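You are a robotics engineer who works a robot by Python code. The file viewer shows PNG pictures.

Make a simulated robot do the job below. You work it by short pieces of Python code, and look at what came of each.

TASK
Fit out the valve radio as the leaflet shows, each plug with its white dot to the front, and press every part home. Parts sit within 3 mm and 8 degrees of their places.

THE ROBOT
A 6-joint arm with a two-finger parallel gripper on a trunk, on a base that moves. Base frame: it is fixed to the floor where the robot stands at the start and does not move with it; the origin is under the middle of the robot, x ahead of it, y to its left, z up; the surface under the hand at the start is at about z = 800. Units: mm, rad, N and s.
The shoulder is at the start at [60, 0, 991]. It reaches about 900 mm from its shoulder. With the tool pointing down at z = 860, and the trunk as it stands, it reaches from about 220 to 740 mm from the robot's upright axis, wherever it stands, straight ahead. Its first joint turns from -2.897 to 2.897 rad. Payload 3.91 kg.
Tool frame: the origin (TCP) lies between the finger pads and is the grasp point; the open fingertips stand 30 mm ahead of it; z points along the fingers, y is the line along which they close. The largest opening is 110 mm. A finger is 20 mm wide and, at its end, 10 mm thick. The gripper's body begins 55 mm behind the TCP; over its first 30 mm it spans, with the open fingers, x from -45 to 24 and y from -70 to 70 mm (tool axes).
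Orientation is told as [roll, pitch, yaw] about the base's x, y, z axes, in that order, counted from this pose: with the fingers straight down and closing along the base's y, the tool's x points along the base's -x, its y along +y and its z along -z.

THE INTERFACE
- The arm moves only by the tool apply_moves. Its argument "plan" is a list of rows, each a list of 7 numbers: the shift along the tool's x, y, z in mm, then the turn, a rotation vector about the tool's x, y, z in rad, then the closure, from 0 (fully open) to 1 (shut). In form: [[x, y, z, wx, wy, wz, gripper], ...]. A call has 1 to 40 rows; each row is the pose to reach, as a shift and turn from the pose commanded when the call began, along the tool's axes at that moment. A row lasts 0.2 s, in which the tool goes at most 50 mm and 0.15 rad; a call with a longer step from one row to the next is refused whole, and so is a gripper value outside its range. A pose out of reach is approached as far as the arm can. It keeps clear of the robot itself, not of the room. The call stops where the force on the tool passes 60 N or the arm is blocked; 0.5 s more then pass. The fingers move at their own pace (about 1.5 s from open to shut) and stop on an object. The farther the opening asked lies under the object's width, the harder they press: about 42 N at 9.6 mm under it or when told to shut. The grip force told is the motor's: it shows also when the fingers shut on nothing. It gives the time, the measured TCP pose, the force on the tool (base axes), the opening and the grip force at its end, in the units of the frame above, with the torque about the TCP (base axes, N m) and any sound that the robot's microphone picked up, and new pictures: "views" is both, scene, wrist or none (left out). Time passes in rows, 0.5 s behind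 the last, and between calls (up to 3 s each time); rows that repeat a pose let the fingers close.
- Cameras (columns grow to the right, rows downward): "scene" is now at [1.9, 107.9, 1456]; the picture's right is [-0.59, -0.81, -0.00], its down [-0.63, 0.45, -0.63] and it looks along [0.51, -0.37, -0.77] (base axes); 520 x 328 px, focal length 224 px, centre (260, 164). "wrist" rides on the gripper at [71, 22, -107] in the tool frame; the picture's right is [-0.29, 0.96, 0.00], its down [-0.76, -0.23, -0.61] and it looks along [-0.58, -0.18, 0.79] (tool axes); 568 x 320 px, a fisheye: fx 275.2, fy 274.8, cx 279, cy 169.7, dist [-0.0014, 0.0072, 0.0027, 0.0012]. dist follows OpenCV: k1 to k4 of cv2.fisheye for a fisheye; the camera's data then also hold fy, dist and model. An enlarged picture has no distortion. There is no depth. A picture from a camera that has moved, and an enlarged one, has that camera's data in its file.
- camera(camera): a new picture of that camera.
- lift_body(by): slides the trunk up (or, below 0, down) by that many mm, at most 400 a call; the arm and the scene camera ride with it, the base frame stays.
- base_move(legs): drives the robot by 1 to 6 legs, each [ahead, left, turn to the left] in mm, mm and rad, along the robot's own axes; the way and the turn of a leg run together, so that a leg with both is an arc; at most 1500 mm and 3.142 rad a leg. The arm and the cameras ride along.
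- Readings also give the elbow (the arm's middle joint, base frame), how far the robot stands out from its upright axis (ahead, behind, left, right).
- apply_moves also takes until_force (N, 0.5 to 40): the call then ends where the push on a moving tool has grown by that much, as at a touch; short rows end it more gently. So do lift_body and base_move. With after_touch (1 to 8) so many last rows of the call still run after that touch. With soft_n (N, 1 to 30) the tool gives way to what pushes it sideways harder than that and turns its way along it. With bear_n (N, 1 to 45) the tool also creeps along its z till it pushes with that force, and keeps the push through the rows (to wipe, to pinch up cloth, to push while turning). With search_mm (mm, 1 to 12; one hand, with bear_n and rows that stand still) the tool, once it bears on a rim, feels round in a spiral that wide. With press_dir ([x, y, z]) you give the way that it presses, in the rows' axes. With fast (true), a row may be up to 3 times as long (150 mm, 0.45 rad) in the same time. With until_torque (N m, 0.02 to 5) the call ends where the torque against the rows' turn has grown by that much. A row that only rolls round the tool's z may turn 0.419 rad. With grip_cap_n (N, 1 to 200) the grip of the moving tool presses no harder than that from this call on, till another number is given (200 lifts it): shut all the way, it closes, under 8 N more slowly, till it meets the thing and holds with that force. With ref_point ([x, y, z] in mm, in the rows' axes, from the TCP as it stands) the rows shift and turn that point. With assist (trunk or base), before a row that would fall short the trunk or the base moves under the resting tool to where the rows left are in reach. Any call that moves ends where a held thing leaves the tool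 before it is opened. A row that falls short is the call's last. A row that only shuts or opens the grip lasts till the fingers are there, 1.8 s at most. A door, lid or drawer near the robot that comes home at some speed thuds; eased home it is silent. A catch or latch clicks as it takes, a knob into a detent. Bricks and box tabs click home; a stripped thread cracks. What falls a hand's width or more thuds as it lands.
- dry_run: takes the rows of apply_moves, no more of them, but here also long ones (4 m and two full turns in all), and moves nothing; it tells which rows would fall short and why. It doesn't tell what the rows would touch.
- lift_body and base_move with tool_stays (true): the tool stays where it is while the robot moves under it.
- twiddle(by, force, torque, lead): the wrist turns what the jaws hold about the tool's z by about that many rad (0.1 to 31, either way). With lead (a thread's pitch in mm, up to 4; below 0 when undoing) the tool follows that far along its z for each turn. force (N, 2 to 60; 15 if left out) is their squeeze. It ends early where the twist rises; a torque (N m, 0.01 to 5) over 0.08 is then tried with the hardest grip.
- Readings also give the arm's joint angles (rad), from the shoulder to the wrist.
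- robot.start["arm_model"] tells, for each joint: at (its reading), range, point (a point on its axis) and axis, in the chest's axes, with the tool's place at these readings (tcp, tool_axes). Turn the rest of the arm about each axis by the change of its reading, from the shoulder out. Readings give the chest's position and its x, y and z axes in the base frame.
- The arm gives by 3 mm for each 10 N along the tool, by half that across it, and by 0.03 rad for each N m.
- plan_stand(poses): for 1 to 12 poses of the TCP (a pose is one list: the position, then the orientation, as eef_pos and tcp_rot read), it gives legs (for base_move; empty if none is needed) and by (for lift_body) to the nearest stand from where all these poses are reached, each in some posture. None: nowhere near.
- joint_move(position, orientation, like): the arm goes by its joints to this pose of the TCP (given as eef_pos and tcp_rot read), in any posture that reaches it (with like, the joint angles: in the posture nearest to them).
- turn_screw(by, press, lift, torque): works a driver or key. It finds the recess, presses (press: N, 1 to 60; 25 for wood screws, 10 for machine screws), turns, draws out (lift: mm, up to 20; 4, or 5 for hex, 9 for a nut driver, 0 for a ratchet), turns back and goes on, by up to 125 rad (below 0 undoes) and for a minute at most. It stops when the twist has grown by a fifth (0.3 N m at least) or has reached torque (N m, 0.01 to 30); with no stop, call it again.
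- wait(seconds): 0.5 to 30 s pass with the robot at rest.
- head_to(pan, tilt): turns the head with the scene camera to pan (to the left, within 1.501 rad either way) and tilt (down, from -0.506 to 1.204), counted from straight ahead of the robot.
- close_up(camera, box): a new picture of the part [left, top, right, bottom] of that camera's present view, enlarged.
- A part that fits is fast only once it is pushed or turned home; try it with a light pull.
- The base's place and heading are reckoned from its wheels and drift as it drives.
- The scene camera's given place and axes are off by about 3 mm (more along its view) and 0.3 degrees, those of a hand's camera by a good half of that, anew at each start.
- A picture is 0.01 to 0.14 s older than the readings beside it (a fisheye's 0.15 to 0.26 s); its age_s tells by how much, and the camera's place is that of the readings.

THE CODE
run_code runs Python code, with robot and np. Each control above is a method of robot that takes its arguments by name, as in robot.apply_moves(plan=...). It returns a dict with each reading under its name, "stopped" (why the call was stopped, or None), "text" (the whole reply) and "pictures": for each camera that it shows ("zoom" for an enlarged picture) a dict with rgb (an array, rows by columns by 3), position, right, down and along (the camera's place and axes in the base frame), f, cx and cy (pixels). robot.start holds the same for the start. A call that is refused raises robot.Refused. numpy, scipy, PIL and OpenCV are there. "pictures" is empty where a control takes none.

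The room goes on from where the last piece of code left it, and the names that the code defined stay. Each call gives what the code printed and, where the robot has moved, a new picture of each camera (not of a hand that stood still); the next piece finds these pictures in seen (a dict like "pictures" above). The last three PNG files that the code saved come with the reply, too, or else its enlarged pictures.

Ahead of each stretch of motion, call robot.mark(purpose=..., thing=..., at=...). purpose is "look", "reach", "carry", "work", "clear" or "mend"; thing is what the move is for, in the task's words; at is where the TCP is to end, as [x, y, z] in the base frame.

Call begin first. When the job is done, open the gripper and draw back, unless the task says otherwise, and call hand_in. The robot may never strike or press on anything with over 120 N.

Request:
begin()

```text
The code runs in /workdir/runs/start0.
time_s: 0.0
eef_pos: [209.6, -337.3, 1139.4]
tcp_rot: [-0.003, 0.001, 0.0]
ft_force: [-0.2, 0.4, -0.2]
torque: [0.01, -0.02, 0.0]
finger_gap: 110.2
gripper_force: 0.1
joint angles: [1.154, 0.169, 0.0, 1.342, 0.0, 1.628, -1.154]
elbow: [73.5, -28.8, 1357.5]
trunk travel left (down, up): [-431.0, 159.0]
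robot x, y, heading: [-1.5, -1.2, 0.003]
stands out: [296.0, 296.0, 296.0, 408.0]
chest position: [0.4, -0.7, 990.1]
chest axes: [[1.0, 0.0, 0.0], [0.0, 1.0, 0.0001], [0.0, -0.0001, 1.0]]
head pan, tilt: [-0.625, 0.885]
at 0 s; pictures: scene, wrist
```

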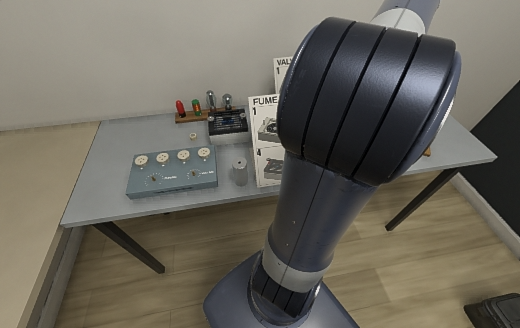

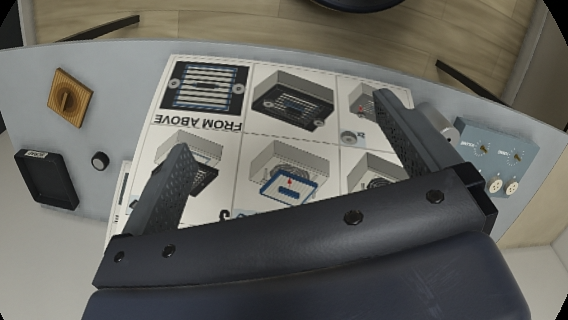

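```python
print(robot.start.keys())
for k,v in robot.start.items():
    if k!='pictures': print(k,v)
for k,p in robot.start['pictures'].items():
    print(k,{a:b for a,b in p.items() if a!='rgb'})
r=robot.close_up(camera='scene',box=[110,80,290,210])
print(r['text'])
```

```text
dict_keys(['stopped', 'text', 'time_s', 'eef_pos', 'tcp_rot', 'ft_force', 'torque', 'finger_gap', 'gripper_force', 'joint angles', 'elbow', 'trunk travel left (down, up)', 'robot x, y, heading', 'stands out', 'chest position', 'chest axes', 'head pan, tilt', 'pictures', 'arm_model'])
stopped None
text time_s: 0.0
eef_pos: [209.6, -337.3, 1139.4]
tcp_rot: [-0.003, 0.001, 0.0]
ft_force: [-0.2, 0.4, -0.2]
torque: [0.01, -0.02, 0.0]
finger_gap: 110.2
gripper_force: 0.1
joint angles: [1.154, 0.169, 0.0, 1.342, 0.0, 1.628, -1.154]
elbow: [73.5, -28.8, 1357.5]
trunk travel left (down, up): [-431.0, 159.0]
robot x, y, heading: [-1.5, -1.2, 0.003]
stands out: [296.0, 296.0, 296.0, 408.0]
chest position: [0.4, -0.7, 990.1]
chest axes: [[1.0, 0.0, 0.0], [0.0, 1.0, 0.0001], [0.0, -0.0001, 1.0]]
head pan, tilt: [-0.625, 0.885]
time_s 0.0
eef_pos [209.6, -337.3, 1139.4]
tcp_rot [-0.003, 0.001, 0.0]
ft_force [-0.2, 0.4, -0.2]
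torque [0.01, -0.02, 0.0]
finger_gap 110.2
gripper_force 0.1
joint angles [1.154, 0.169, 0.0, 1.342, 0.0, 1.628, -1.154]
elbow [73.5, -28.8, 1357.5]
trunk travel left (down, up) [-431.0, 159.0]
robot x, y, heading [-1.5, -1.2, 0.003]
stands out [296.0, 296.0, 296.0, 408.0]
chest position [0.4, -0.7, 990.1]
chest axes [[1.0, 0.0, 0.0], [0.0, 1.0, 0.0001], [0.0, -0.0001, 1.0]]
head pan, tilt [-0.625, 0.885]
arm_model {'at': [1.15419, 0.17017, 0.0, 1.34286, 0.0, 1.62857, -1.15419], 'range': [[-2.86234, 2.86234], [-1.46608, 2.05949], [0.0, 0.0], [0.03491, 2.6529], [-2.86234, 2.86234], [-2.00713, 2.00713], [-3.00197, 3.00197]], 'point': [[60.0, 0.1, -165.5], [60.0, 0.1, 0.2], [67.5, -16.7, 107.8], [73.0, -29.1, 364.0], [117.2, -128.9, 340.3], [209.5, -337.5, 353.5], [209.5, -337.5, 283.5]], 'axis': [[0.0, -0.0001, -1.0], [0.9145, 0.4047, -0.0001], [0.0, 0.0, 0.0], [0.9145, 0.4047, -0.0001], [0.404, -0.9129, 0.0579], [0.9145, 0.4047, -0.0001], [0.0, -0.0002, -1.0]], 'slides': [False, False, False, False, False, False, False], 'tcp': [209.5, -337.5, 148.5], 'tool_axes': [[-1.0, 0.0, 0.0], [0.0, 1.0, -0.0002], [0.0, -0.0002, -1.0]]}
scene {'position': array([   1.9,  107.9, 1456. ]), 'right': array([-5.853e-01, -8.108e-01, -1.000e-04]), 'down': array([-0.6277,  0.4532, -0.6329]), 'along': array([ 0.5132, -0.3703, -0.7742]), 'f': 224.3, 'cx': 260.0, 'cy': 164.0, 'age_s': 0.016}
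wrist {'position': array([ 138.7, -316. , 1246.3]), 'right': array([ 2.905e-01,  9.569e-01, -4.000e-04]), 'down': array([ 0.7591, -0.2302,  0.609 ]), 'along': array([ 0.5826, -0.1772, -0.7932]), 'f': 275.2, 'cx': 279.0, 'cy': 169.7, 'fy': 274.8, 'dist': array([-0.0014,  0.0072,  0.0027,  0.0012]), 'model': 'fisheye', 'age_s': 0.173}
2.52 times; it has an f, cx and cy of its own
at 0 s; pictures: 002_zoom.png
```

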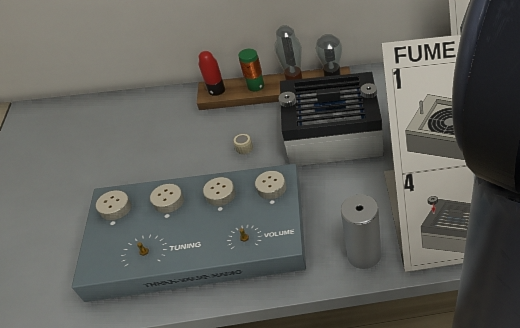

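```python
from PIL import Image
import cv2
def show(p,name,scale=2):
    im=Image.fromarray(p['rgb'] if isinstance(p,dict) else p)
    if scale!=1: im=im.resize((int(im.width*scale),int(im.height*scale)),Image.LANCZOS)
    im.save(name)
def zoom(cam,box,name=None,scale=2):
    r=robot.close_up(camera=cam,box=box)
    p=r['pictures']['zoom']
    if name: show(p,name,scale)
    return p
z1=zoom('scene',[235,45,335,115],'a.png')
z2=zoom('wrist',[0,20,200,260],'b.png')
z3=zoom('scene',[165,80,255,140],'c.png')
print({a:b for a,b in z2.items() if a!='rgb'})
```

```text
{'position': array([ 138.7, -316. , 1246.3]), 'right': array([ 2.905e-01,  9.569e-01, -4.000e-04]), 'down': array([ 0.7591, -0.2302,  0.609 ]), 'along': array([ 0.5826, -0.1772, -0.7932]), 'f': 211.6, 'cx': 453.5, 'cy': 453.5, 'age_s': 0.173}
at 0 s; pictures: a.png, b.png, c.png
```

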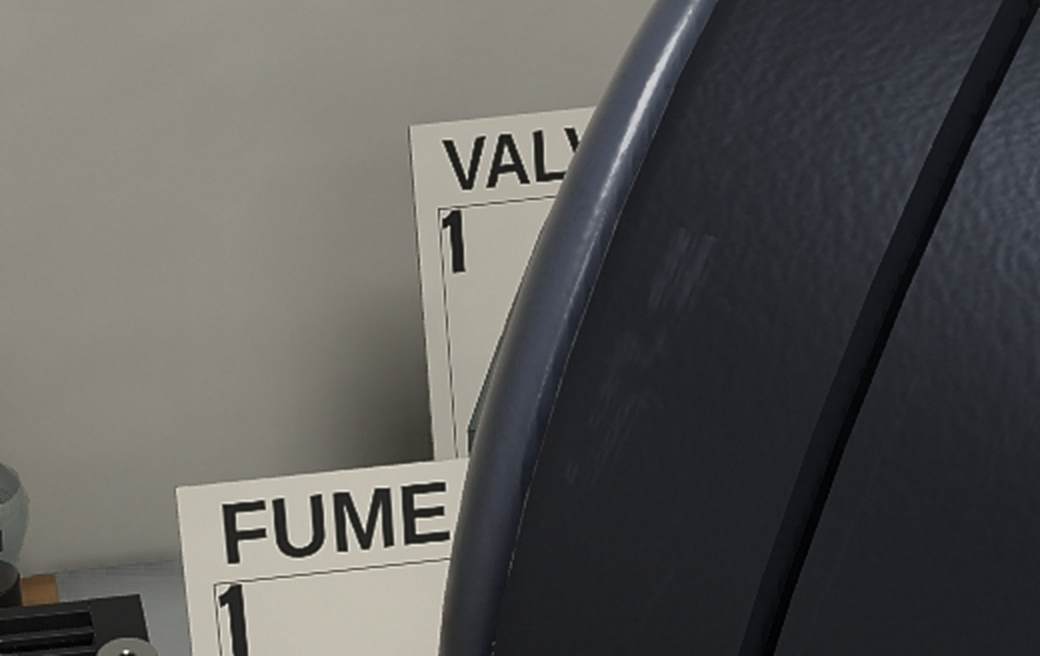

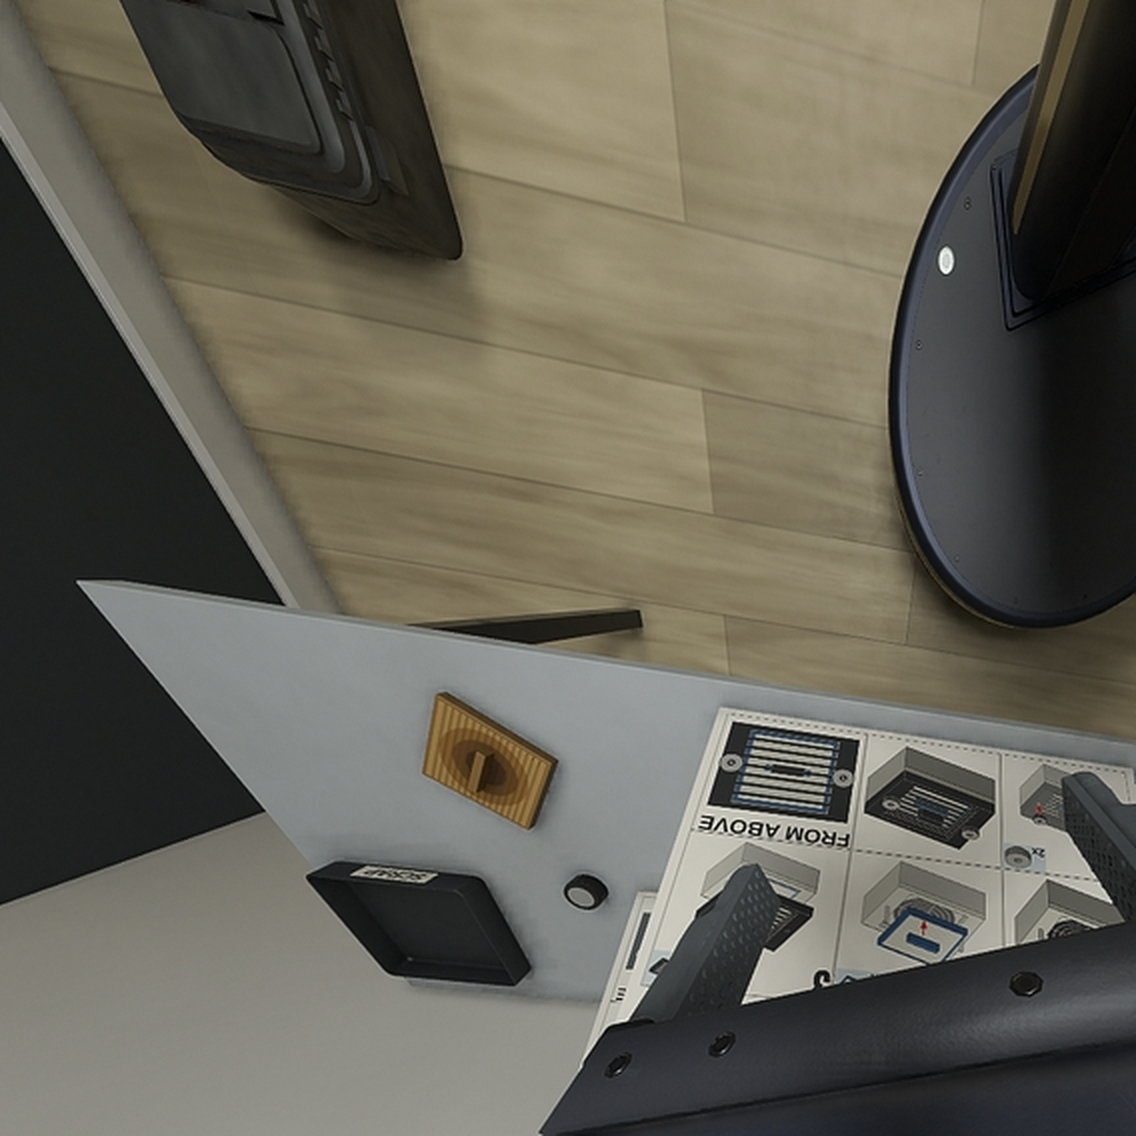

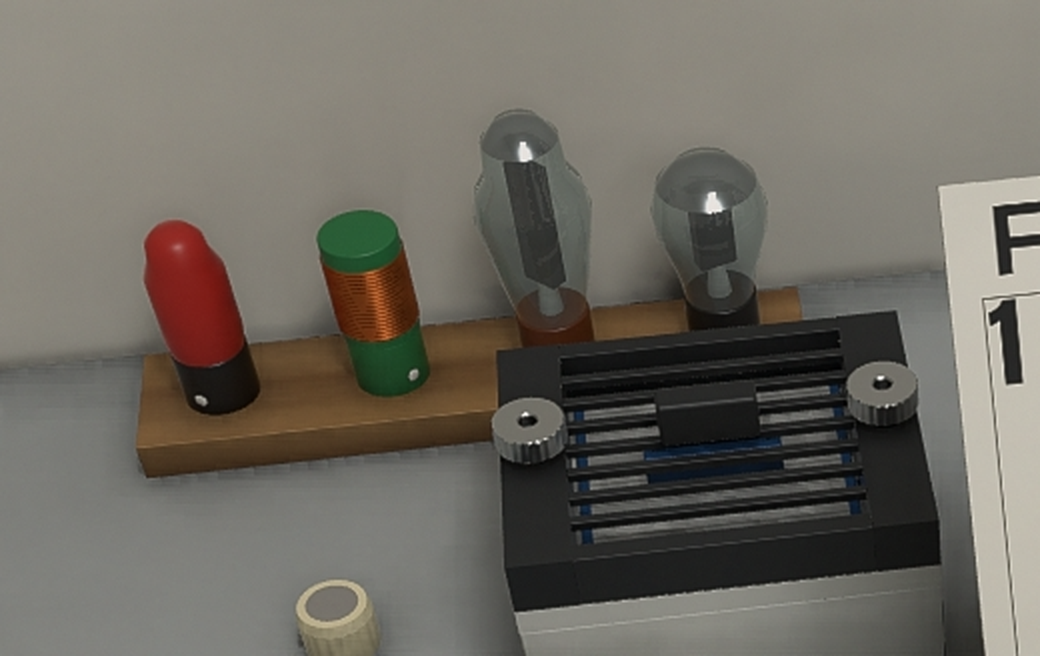

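```python
def ray(p,u,v):
    if p.get('model')=='fisheye':
        K=np.array([[p['f'],0,p['cx']],[0,p['fy'],p['cy']],[0,0,1.]])
        x,y=cv2.fisheye.undistortPoints(np.array([[[u,v]]],float),K,np.array(p['dist'],float))[0,0]
    else:
        x=(u-p['cx'])/p['f']; y=(v-p['cy'])/p['f']
    d=np.array(p['right'])*x+np.array(p['down'])*y+np.array(p['along'])
    return np.array(p['position'],float),d/np.linalg.norm(d)
def onz(p,u,v,z):
    o,d=ray(p,u,v); return o+d*(z-o[2])/d[2]
def proj(p,X):
    X=np.atleast_2d(np.array(X,float))-np.array(p['position'])
    c=np.stack([X@np.array(p['right']),X@np.array(p['down']),X@np.array(p['along'])],1)
    if p.get('model')=='fisheye':
        r=np.hypot(c[:,0],c[:,1]); th=np.arctan2(r,c[:,2]); k=p['dist']
        td=th*(1+k[0]*th**2+k[1]*th**4+k[2]*th**6+k[3]*th**8)
        return np.stack([p['cx']+p['f']*td*c[:,0]/r,p['cy']+p['fy']*td*c[:,1]/r],1)
    return np.stack([p['cx']+p['f']*c[:,0]/c[:,2],p['cy']+p['f']*c[:,1]/c[:,2]],1)
def tri(obs):
    A=np.zeros((3,3));b=np.zeros(3);R=[]
    for p,u,v in obs:
        o,d=ray(p,u,v);M=np.eye(3)-np.outer(d,d);A+=M;b+=M@o;R.append((o,M))
    X=np.linalg.solve(A,b)
    return X,[round(float(np.linalg.norm(M@(X-o))),2) for o,M in R]
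np.set_printoptions(precision=3,suppress=True)
S0=robot.start['pictures']['scene'];W0=robot.start['pictures']['wrist']
for n,(u,v) in dict(tabFL=(60,224),tabBL=(101,121),tabFR=(497,157),radFL=(128,198),radFR=(218,186),can=(241,182),knob=(193,138),rackL=(176,123),fumeBL=(258,187),fumebox=(212,146)).items():
    print(n,onz(S0,u,v,800))
for n,(u,v) in dict(knob2=(100,161),wood=(70,98),scrap=(45,178),fumeR=(171,55)).items():
    print(n,onz(W0,u,v,800))
z4=zoom('wrist',[400,70,568,230],'a.png',1.2)
z5=zoom('scene',[120,135,255,205],'b.png',2)
```

```text
tabFL [604.894 437.42  800.   ]
tabBL [1055.481  226.048  800.   ]
tabFR [ -72.564 -971.142  800.   ]
radFL [576.79  240.258 800.   ]
radFR [442.155 -28.615 800.   ]
can [ 409.35  -103.018  800.   ]
knob [714.052 -61.192 800.   ]
rackL [845.849 -41.036 800.   ]
fumeBL [ 356.876 -139.614  800.   ]
fumebox [ 626.558 -103.538  800.   ]
knob2 [ 321.318 -806.483  800.   ]
wood [ 158.883 -778.538  800.   ]
scrap [  303.888 -1053.406   800.   ]
fumeR [ 179.122 -519.354  800.   ]
at 0 s; pictures: a.png, b.png
```

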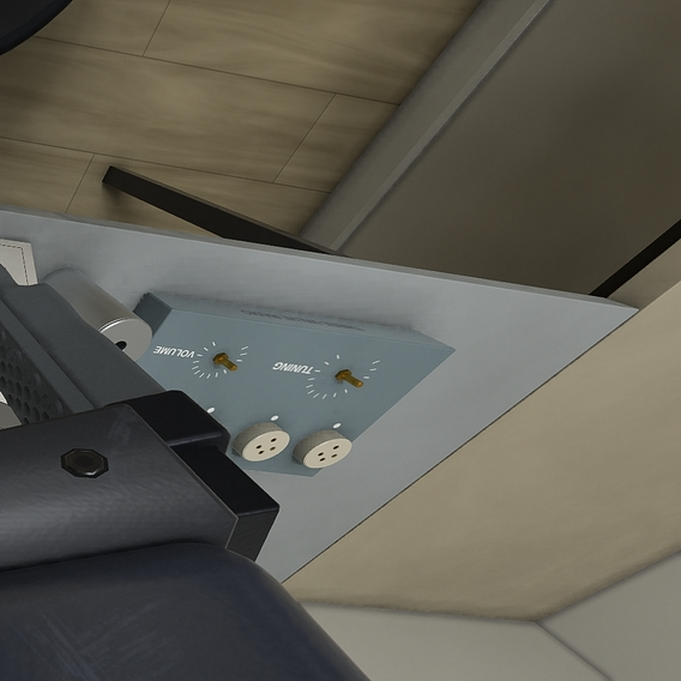

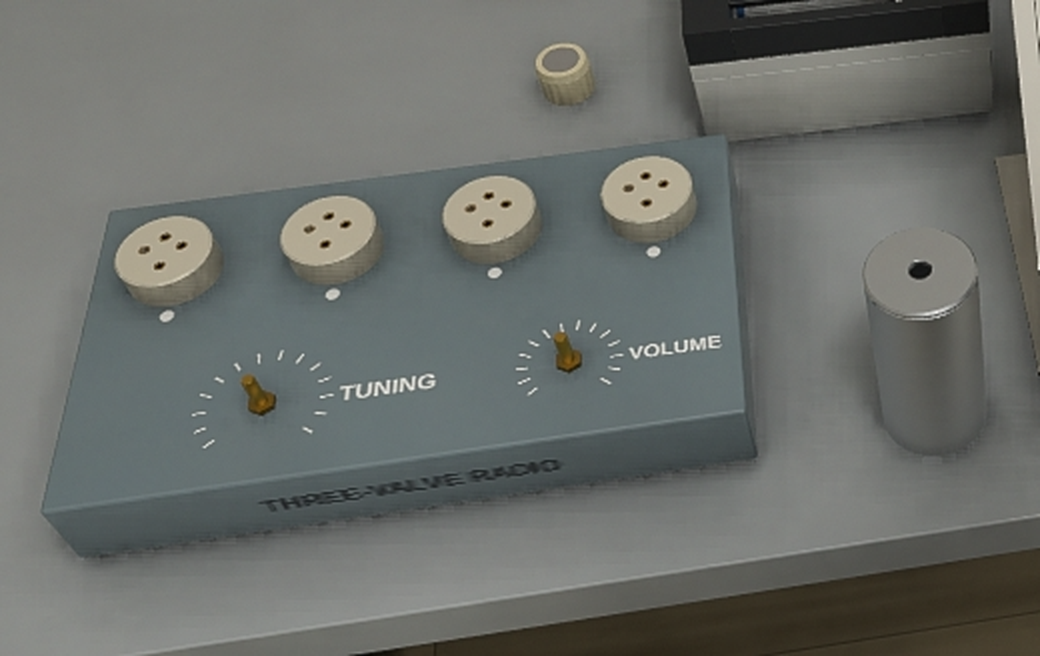

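```python
from scipy.spatial.transform import Rotation as Rot
from scipy.optimize import least_squares
TH=np.arctan2(-(604.894+72.564),(437.42+971.142))
U=np.array([np.cos(TH),np.sin(TH),0]);V=np.array([-np.sin(TH),np.cos(TH),0]);Z=np.array([0,0,1.])
def T(X): X=np.array(X,float); return np.array([X@U,X@V,X[2]])
def B(u,v,z): return U*u+V*v+Z*z
def onplane(p,u,v,n,c):
    o,d=ray(p,u,v); return o+d*(c-o@n)/(d@n)
print(TH)
print('fume TL',T(onplane(z1,177/2,487/2,V,29)))
for uu in (700,750,800,850): print('valve TL',T(onplane(z1,410/2,126/2,U,uu)), T(onplane(z1,434/2,460/2,U,uu)))
for px in [(203,305),(258,252),(325,285)]:
    print([T(onz(S0,*px,z)) for z in (700,780,825)])
AM=robot.start['arm_model']
def fk(q):
    R=np.eye(3);t=np.zeros(3);pts=[]
    for i in range(7):
        a=np.array(AM['axis'][i]);p=np.array(AM['point'][i])
        pts.append(R@p+t)
        if np.linalg.norm(a)<.5: continue
        Ri=Rot.from_rotvec(a/np.linalg.norm(a)*(q[i]-AM['at'][i])).as_matrix()
        t=R@(p-Ri@p)+t;R=R@Ri
    return R@np.array(AM['tcp'])+t,R@np.array(AM['tool_axes']).T,np.array(pts)
R0=np.diag([-1.,1,-1])
def Rof(rpy): return Rot.from_euler('xyz',rpy).as_matrix()@R0
def rpyof(R): return Rot.from_matrix(R@R0.T).as_euler('xyz')
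def ik(p,R,q0):
    idx=[0,1,3,4,5,6]
    def f(x):
        q=np.zeros(7);q[idx]=x;pp,RR,_=fk(q)
        return np.r_[pp-p,300*Rot.from_matrix(RR@R.T).as_rotvec()]
    rg=np.array(AM['range'])[idx]
    s=least_squares(f,np.clip(np.array(q0)[idx],rg[:,0]+1e-3,rg[:,1]-1e-3),bounds=(rg[:,0],rg[:,1]))
    q=np.zeros(7);q[idx]=s.x
    return q,np.linalg.norm(s.fun)
ch=np.array(robot.start['chest position'])
for P in [B(500,300,1100),B(550,350,1100),B(600,300,1080),B(450,400,1100)]:
    q,e=ik(P-ch,Rof([0,0,TH]),AM['at'])
    pts=fk(q)[2]+ch
    print(P,q,e,pts[3],proj(S0,pts[[1,3,5]]))
print(robot.plan_stand(poses=[list(B(800,300,900))+[0,0,TH],list(B(800,120,900))+[0,0,TH],list(B(550,430,900))+[0,0,TH],list(B(430,85,880))+[0,0,TH],list(B(800,120,1020))+[0,0,TH]])['text'])
```

```text
-0.4482976224960746
fume TL [ 542.466   29.    1056.23 ]
valve TL [ 700.     -81.137 1090.537] [700.    -97.987 949.155]
valve TL [ 750.     -93.163 1066.011] [ 750.    -111.144  915.141]
valve TL [ 800.    -105.189 1041.485] [ 800.    -124.301  881.127]
valve TL [ 850.    -117.215 1016.959] [ 850.    -137.457  847.113]
[array([ 76.629, 242.933, 700.   ]), array([ 63.752, 227.602, 780.   ]), array([ 56.509, 218.979, 825.   ])]
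[array([195.651,  61.833, 700.   ]), array([170.179,  65.667, 780.   ]), array([155.852,  67.823, 825.   ])]
[array([  63.943, -120.798,  700.   ]), array([ 52.409, -97.638, 780.   ]), array([ 45.921, -84.611, 825.   ])]
[ 580.623   53.64  1100.   ] [-0.104  0.616  0.     0.866  0.     1.66   0.552] 2.192460811927114e-12 [ 245.015   18.692 1304.821] [[287.994 272.75 ]
 [202.913  84.552]
 [107.699  12.936]]
[ 647.354   77.028 1100.   ] [-0.131  0.873  0.     0.436  0.     1.832  0.58 ] 1.0922362361016098e-12 [ 317.794   33.464 1247.144] [[287.994 272.75 ]
 [180.513 100.27 ]
 [ 87.861   6.076]]
[ 670.741   10.297 1080.   ] [-0.018  0.948  0.     0.362  0.     1.832  0.466] 3.7583752108930037e-13 [ 338.374    4.38  1227.126] [[287.995 272.749]
 [194.721  98.557]
 [123.132   8.042]]
[ 578.907  165.43  1100.   ] [-0.31   0.686  0.     0.754  0.     1.701  0.758] 1.3970093074300592e-13 [ 257.819   62.655 1290.974] [[287.992 272.75 ]
 [168.047 101.634]
 [ 39.936  26.259]]
legs: [[225.0, 75.0, 0.0]]
by: 100.0
at 0 s; pictures: scene, wrist
```

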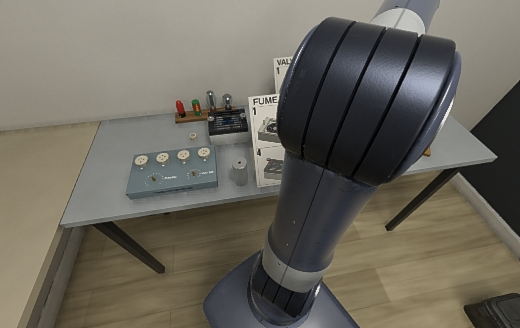

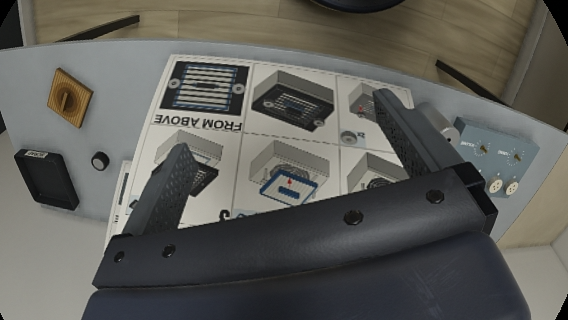

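```python
def leg_to(st,x,y,h):
    x0,y0,h0=st
    d=np.array([[np.cos(h0),np.sin(h0)],[-np.sin(h0),np.cos(h0)]])@np.array([x-x0,y-y0]);th=h-h0
    if abs(th)<1e-4: return [d[0],d[1],th]
    M=np.array([[np.sin(th),-(1-np.cos(th))],[1-np.cos(th),np.sin(th)]])/th
    a=np.linalg.solve(M,d);return [float(a[0]),float(a[1]),float(th)]
P=B(115,150,0)
leg=leg_to(robot.start['robot x, y, heading'],P[0],P[1],TH);print(leg)
robot.mark(purpose='reach',thing='valve radio and its parts',at=[float(x) for x in B(325,-187,1239)])
r=robot.base_move(legs=[leg]);print(r['text'])
S1=r['pictures']['scene']
if not r['stopped']:
    Z1a=zoom('scene',[60,60,260,186]);
    r=robot.lift_body(by=100);print(r['text'])
```

```text
[148.09705536051356, 123.01025228659796, -0.4512976224960746]
time_s: 1.8
eef_pos: [204.4, -312.9, 1139.1]
tcp_rot: [0.002, 0.0, -0.461]
ft_force: [-0.4, 0.6, -0.9]
torque: [-0.02, 0.0, -0.01]
finger_gap: 110.2
gripper_force: 0.2
joint angles: [1.154, 0.169, 0.0, 1.342, 0.0, 1.628, -1.154]
elbow: [218.0, 25.7, 1357.3]
trunk travel left (down, up): [-431.0, 159.0]
robot x, y, heading: [166.3, 80.7, -0.457]
stands out: [296.0, 296.0, 296.0, 408.0]
chest position: [166.6, 82.9, 990.8]
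chest axes: [[0.8958, -0.4445, 0.0003], [0.4445, 0.8958, 0.0004], [-0.0005, -0.0002, 1.0]]
head pan, tilt: [-0.625, 0.885]
time_s: 3.5
eef_pos: [206.1, -312.3, 1239.0]
tcp_rot: [0.002, 0.0, -0.461]
ft_force: [0.2, -0.7, -0.2]
torque: [-0.01, 0.04, 0.02]
finger_gap: 110.2
gripper_force: 0.0
joint angles: [1.154, 0.171, 0.0, 1.346, 0.0, 1.625, -1.154]
elbow: [220.1, 25.5, 1455.3]
trunk travel left (down, up): [-531.0, 59.0]
robot x, y, heading: [166.3, 80.7, -0.455]
stands out: [296.0, 296.0, 296.0, 408.0]
chest position: [168.5, 83.9, 1091.4]
chest axes: [[0.8961, -0.4438, 0.0], [0.4438, 0.8961, 0.0001], [-0.0001, -0.0001, 1.0]]
head pan, tilt: [-0.625, 0.885]
at 4 s; pictures: scene, wrist, 011_zoom.png
```

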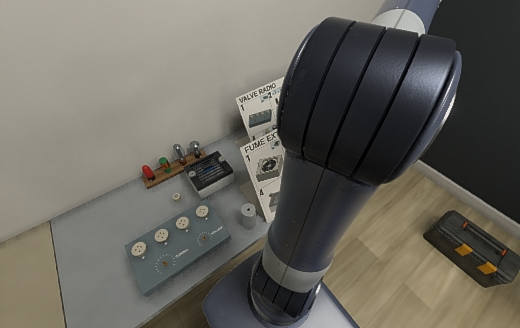

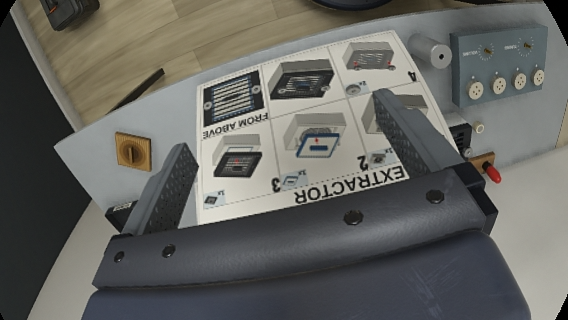

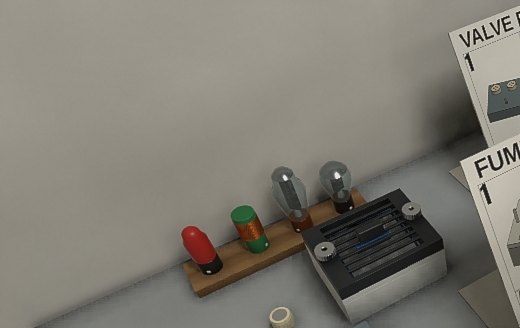

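```python
S2=seen['scene'];W2=seen['wrist']
Z2rack=zoom('scene',[130,132,220,189],'a.png')
Z2rad=zoom('scene',[115,195,235,271])
Z2radL=zoom('scene',[115,225,202,280])
Z2radR=zoom('scene',[160,198,247,253])
Z2can=zoom('scene',[205,190,292,245])
Z2knob=zoom('scene',[140,170,227,225])
Z2leaf=zoom('scene',[215,75,315,145],'b.png')
W2rad=zoom('wrist',[405,15,555,150],'c.png',1.2)
print({a:b for a,b in W2rad.items() if a!='rgb'},W2rad['rgb'].shape)
```

```text
{'position': array([ 151.1, -260.7, 1343.7]), 'right': array([0.685, 0.729, 0.   ]), 'down': array([ 0.579, -0.544,  0.608]), 'along': array([ 0.443, -0.416, -0.794]), 'f': 274.8, 'cx': -21.4, 'cy': 589.0, 'age_s': 0.158} (568, 568, 3)
at 4 s; pictures: a.png, b.png, c.png
```

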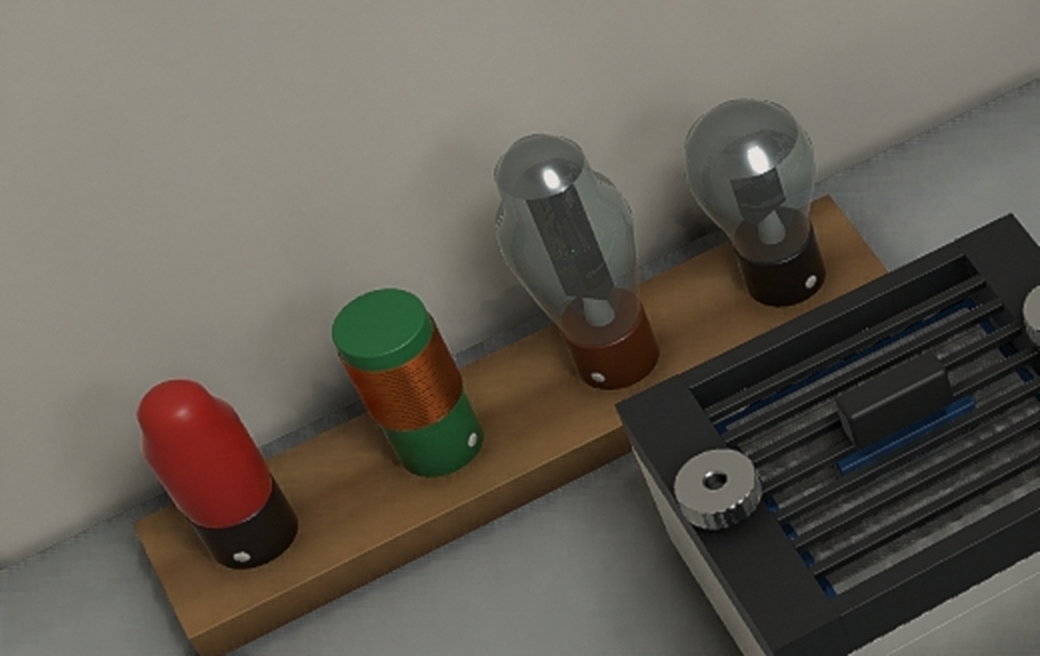

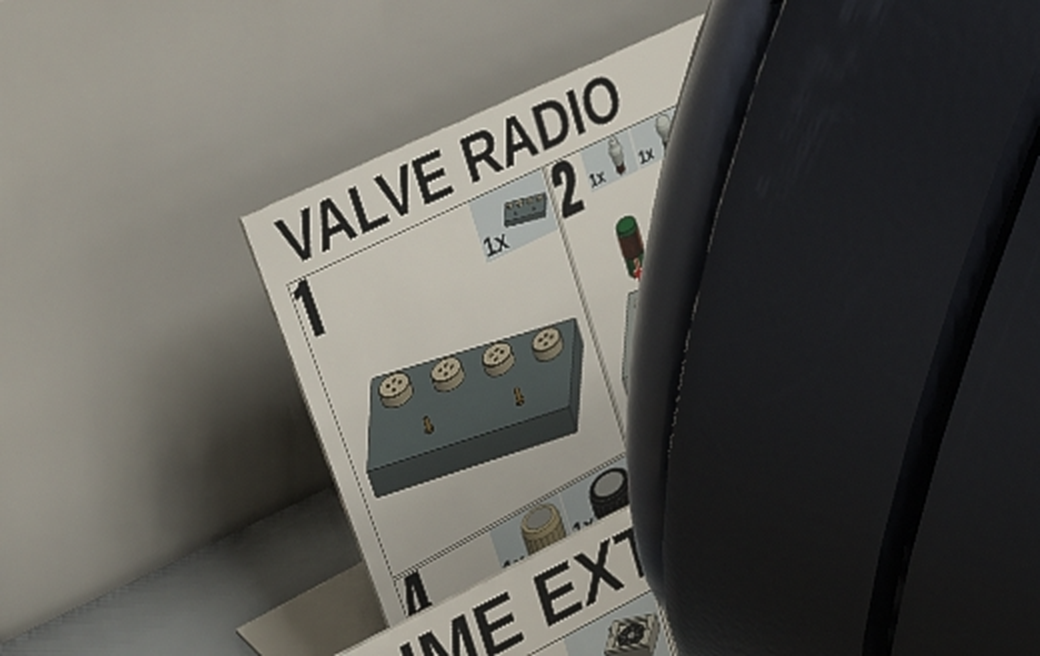

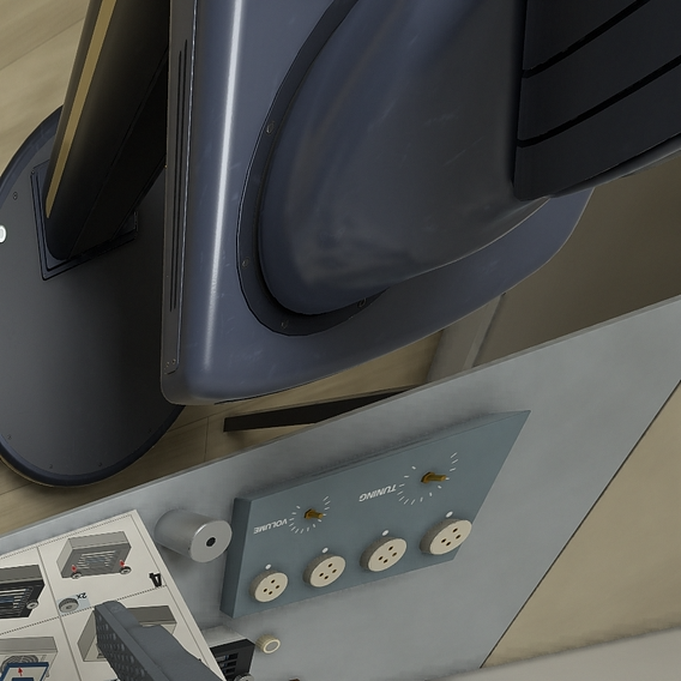

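```python
last=r
def cur():
    return np.array(last['eef_pos'],float),Rof(last['tcp_rot'])
p_,R_=cur()
CAMp=R_.T@(W2['position']-p_);CAMR=R_.T@np.stack([W2['right'],W2['down'],W2['along']],1)
print(CAMp,CAMR)
p0_=np.array(robot.start['eef_pos']);R0_=Rof(robot.start['tcp_rot'])
print(R0_.T@(W0['position']-p0_),R0_.T@np.stack([W0['right'],W0['down'],W0['along']],1))
def wcam(p,R):
    c=dict(W2);c.pop('rgb');c['position']=p+R@np.array([71,22,-107.]);A=R@CAMR
    c['right'],c['down'],c['along']=A.T;return c
print('TL',[T(x) if i==0 else x for i,x in enumerate(tri([(z1,205,63),(Z2leaf,241/2,218/2)]))])
cs=[B(770,-98,1056),B(770,-520,1056),B(610,-520,800),B(610,-98,800),B(639,-587,810),B(542,29,1056),B(542,-390,1056)]
for P in [(600,-20,1200),(600,30,1200),(620,60,1180)]:
    print(P,proj(wcam(B(*P),Rof([0,0,TH])),cs).round(0).tolist())
    print(ik(np.array(last['chest axes'])@(B(*P)-last['chest position']),np.array(last['chest axes'])@Rof([0,0,TH]),last['joint angles']))
for n,a,b in [('red',(202,400),(241,557)),('green',(414,375),(473,440))]:
    X,e=tri([(z3,a[0]/2,a[1]/2),(Z2rack,b[0]/2,b[1]/2)]);print(n,T(X),e)
X,e=tri([(z3,358/2,235/2),(Z2rack,380/2,323/2)]);print('greentop',T(X),e)
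X,e=tri([(z3,528/2,421/2),(Z2rack,715/2,480/2)]);print('nut',T(X),e)
X,e=tri([(z3,497/2,352/2),(Z2rack,616/2,406/2)]);print('boxcorner',T(X),e)
X,e=tri([(z3,144/2,356/2),(Z2rack,135/2,524/2)]);print('rackBL',T(X),e)
X,e=tri([(z3,799/2,288/2),(Z2rack,831/2,196/2)]);print('rackBR',T(X),e)
```

```text
[  72.212   21.956 -104.656] [[-0.289 -0.76  -0.582]
 [ 0.957 -0.229 -0.177]
 [ 0.002 -0.608  0.794]]
[  71.007   20.979 -106.892] [[-0.291 -0.758 -0.583]
 [ 0.957 -0.232 -0.175]
 [-0.003 -0.609  0.793]]
TL [array([ 742.663,  -91.846, 1070.215]), [0.73, 0.73]]
(600, -20, 1200) [[259.0, 210.0], [68.0, 243.0], [83.0, 117.0], [240.0, 48.0], [71.0, 137.0], [314.0, -4.0], [22.0, 133.0]]
(array([ 0.366,  0.419,  0.   ,  1.156,  0.   ,  1.567, -0.377]), np.float64(1.684938883265205e-13))
(600, 30, 1200) [[225.0, 217.0], [56.0, 245.0], [71.0, 124.0], [215.0, 56.0], [61.0, 142.0], [258.0, 11.0], [10.0, 143.0]]
(array([ 0.26 ,  0.375,  0.   ,  1.215,  0.   ,  1.552, -0.272]), np.float64(1.748673181385674e-13))
(620, 60, 1180) [[196.0, 222.0], [39.0, 247.0], [56.0, 125.0], [194.0, 55.0], [47.0, 144.0], [214.0, 3.0], [-12.0, 145.0]]
(array([ 0.184,  0.416,  0.   ,  1.219,  0.   ,  1.506, -0.196]), np.float64(1.4293507723187688e-13))
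red [785.884 300.303 828.01 ] [1.11, 1.11]
green [786.01  216.412 828.839] [1.24, 1.24]
greentop [797.217 225.466 888.851] [1.28, 1.28]
nut [662.596 164.306 896.862] [0.93, 0.93]
boxcorner [720.578 175.543 884.332] [0.99, 0.99]
rackBL [824.831 325.856 824.028] [1.73, 1.73]
rackBR [822.861  57.238 823.361] [0.74, 0.74]
at 4 s; pictures: none, as the robot has not moved
```

```python
from scipy.spatial.transform import Slerp
from scipy.interpolate import PchipInterpolator
def G(gap): return float(np.clip(1-gap/110.,0,1))
cmd=dict(p=cur()[0],R=cur()[1],g=0.)
cmd['p']=W2['position']-cmd['R']@np.array([71,22,-107.])
def rows_from(poses):
    out=[]
    for p,R,g in poses:
        out.append([float(x) for x in np.r_[cmd['R'].T@(np.array(p)-cmd['p']),Rot.from_matrix(cmd['R'].T@R).as_rotvec(),g]])
    return out
def path(way,step=40,astep=0.12,blend=40,ease=3):
    """way: list of (p,R,g); corners rounded, eased at both ends"""
    P=[cmd['p']]+[np.array(w[0],float) for w in way];Rs=[cmd['R']]+[w[1] for w in way];gs=[cmd['g']]+[w[2] for w in way]
    X=np.array([np.r_[p,Rot.from_matrix(R@cmd['R'].T).as_rotvec(),g] for p,R,g in zip(P,Rs,gs)])
    pts=[X[0]]
    for i in range(1,len(X)-1):
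        l0=np.linalg.norm(X[i,:3]-X[i-1,:3]);l1=np.linalg.norm(X[i+1,:3]-X[i,:3])
        a=X[i]+(X[i-1]-X[i])*min(.5,blend/max(l0,1e-6));b=X[i]+(X[i+1]-X[i])*min(.5,blend/max(l1,1e-6))
        for t in np.linspace(0,1,12): pts.append((1-t)**2*a+2*t*(1-t)*X[i]+t*t*b)
    pts.append(X[-1]);pts=np.array(pts)
    d=np.diff(pts,axis=0);c=np.maximum(np.maximum(np.linalg.norm(d[:,:3],axis=1)/step,np.linalg.norm(d[:,3:6],axis=1)/astep),1e-6)
    s=np.r_[0,np.cumsum(c)];n=1
    while True:
        w=np.array([min(1,(i+1)/ease,(n-i)/ease) for i in range(n)])
        if w.sum()>=s[-1]: break
        n+=1
    ss=np.cumsum(w)/w.sum()*s[-1]
    Y=np.stack([np.interp(ss,s,pts[:,k]) for k in range(7)],1)
    return [(y[:3],Rot.from_rotvec(y[3:6]).as_matrix()@cmd['R'],float(np.clip(y[6],0,1))) for y in Y]
def brief(r):
    print('t',r['time_s'],'T',T(r['eef_pos']),'rot',np.array(r['tcp_rot'])-[0,0,TH],'F',T(r['ft_force']),'tq',T(r['torque']),'gap',r['finger_gap'],'gf',r['gripper_force'],'stop',r['stopped'])
    std=('time_s','eef_pos','tcp_rot','ft_force','torque','finger_gap','gripper_force','joint angles','elbow','trunk travel','robot x','stands out','chest','head pan')
    for l in r['text'].split('\n'):
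        if not l.startswith(std): print('   >>',l)
def run(poses,**kw):
    global last
    r=robot.apply_moves(plan=rows_from(poses),**kw);last=r
    if r['stopped'] or any(k in kw for k in('bear_n','soft_n','search_mm')):
        cmd['p'],cmd['R']=cur();cmd['g']=poses[-1][2]
    else:
        cmd['p'],cmd['R'],cmd['g']=np.array(poses[-1][0],float),poses[-1][1],poses[-1][2]
    brief(r);return r
def RY(a): return Rof([0,0,TH+a])
def mark(purpose,thing,at): robot.mark(purpose=purpose,thing=thing,at=[float(x) for x in at])
tgt=B(640,30,1200)
pl=path([(tgt,RY(0),G(70))]);print(len(pl))
mark('look','valve radio leaflet',tgt)
r=run(pl)
```

```text
12
t 6.4 T [ 641.15    31.619 1201.1  ] rot [-0.007  0.004 -0.003] F [-0.35   0.497 -0.1  ] tq [ 0.009 -0.018 -0.01 ] gap 69.5 gf 0.1 stop None
   >> joints allow a turn about the tool's z of: [3.142, -2.618]
at 6 s; pictures: scene, wrist
```

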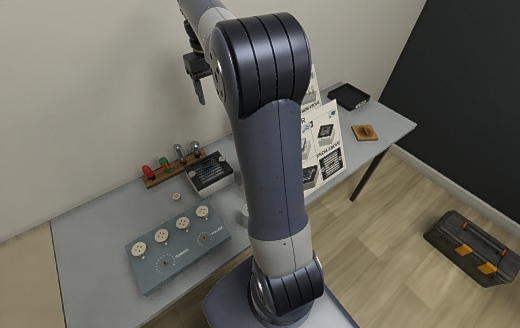

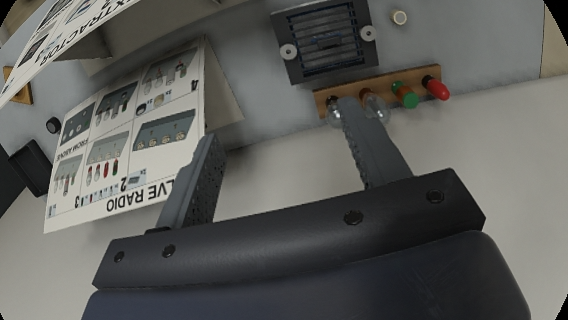

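```python
S3=seen['scene'];W3=seen['wrist']
def rectify(ps,O,ex,ey,w,h,res):
    xs,ys=np.meshgrid(np.arange(0,w,res),np.arange(0,h,res))
    X=O+xs.reshape(-1,1)*ex+ys.reshape(-1,1)*ey
    out=np.zeros(xs.shape+(3,),np.uint8)
    for p in ps:
        uv=proj(p,X).reshape(xs.shape+(2,)).astype(np.float32)
        im=cv2.remap(p['rgb'],uv[...,0]-.5,uv[...,1]-.5,cv2.INTER_CUBIC)
        m=(uv[...,0]>1)&(uv[...,1]>1)&(uv[...,0]<p['rgb'].shape[1]-2)&(uv[...,1]<p['rgb'].shape[0]-2)
        out[m]=im[m]
    return out
BL=onz(W3,204,36,802);print(T(BL))
TL=B(745,-92,1068)
ey=(BL-TL);ey-=V*(ey@V);Hh=np.linalg.norm(ey);ey/=Hh;print(Hh)
Ls=[zoom('wrist',[35,30,215,235])]
for cx,cy in [(175,70),(175,125),(120,100),(110,160),(78,125),(66,185),(110,190)]:
    Ls.append(zoom('wrist',[cx-32,cy-32,cx+32,cy+32]));print(Ls[-1]['f'],Ls[-1]['rgb'].shape)
im=rectify(Ls,TL+V*15-ey*10,-V,ey,460,Hh+20,0.3);show(im,'a.png',1)
```

```text
[ 605.921 -104.009  802.   ]
300.16484421414657
1799.6 (568, 568, 3)
1981.1 (568, 568, 3)
1495.0 (568, 568, 3)
1584.3 (568, 568, 3)
1234.4 (568, 568, 3)
1211.1 (568, 568, 3)
1562.0 (568, 568, 3)
at 6 s; pictures: a.png
```

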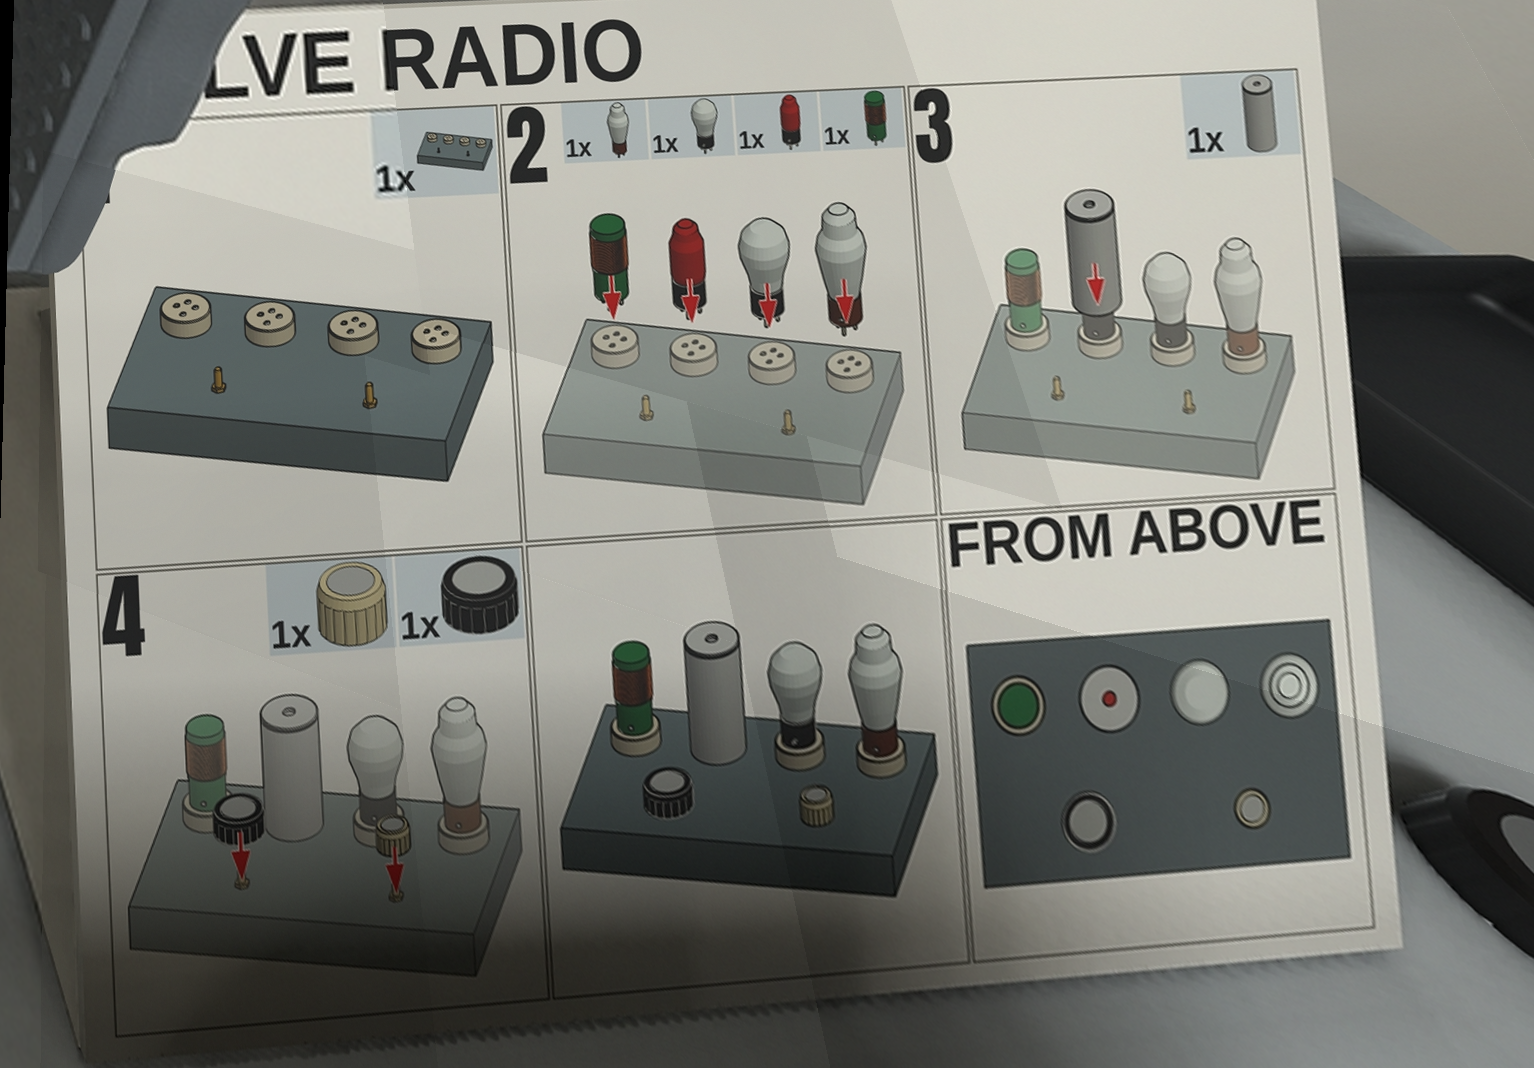

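```python
W3rackA=zoom('wrist',[385,55,455,125],'a.png',2)
W3rackB=zoom('wrist',[315,65,395,145],'b.png',2)
W3knob=zoom('wrist',[375,0,423,44])
W3bk=zoom('wrist',[35,105,75,145])
Z3wall=zoom('scene',[340,0,520,230],'c.png',2)
print(Z3wall['rgb'].shape)
```

```text
(328, 520, 3)
at 6 s; pictures: a.png, b.png, c.png
```

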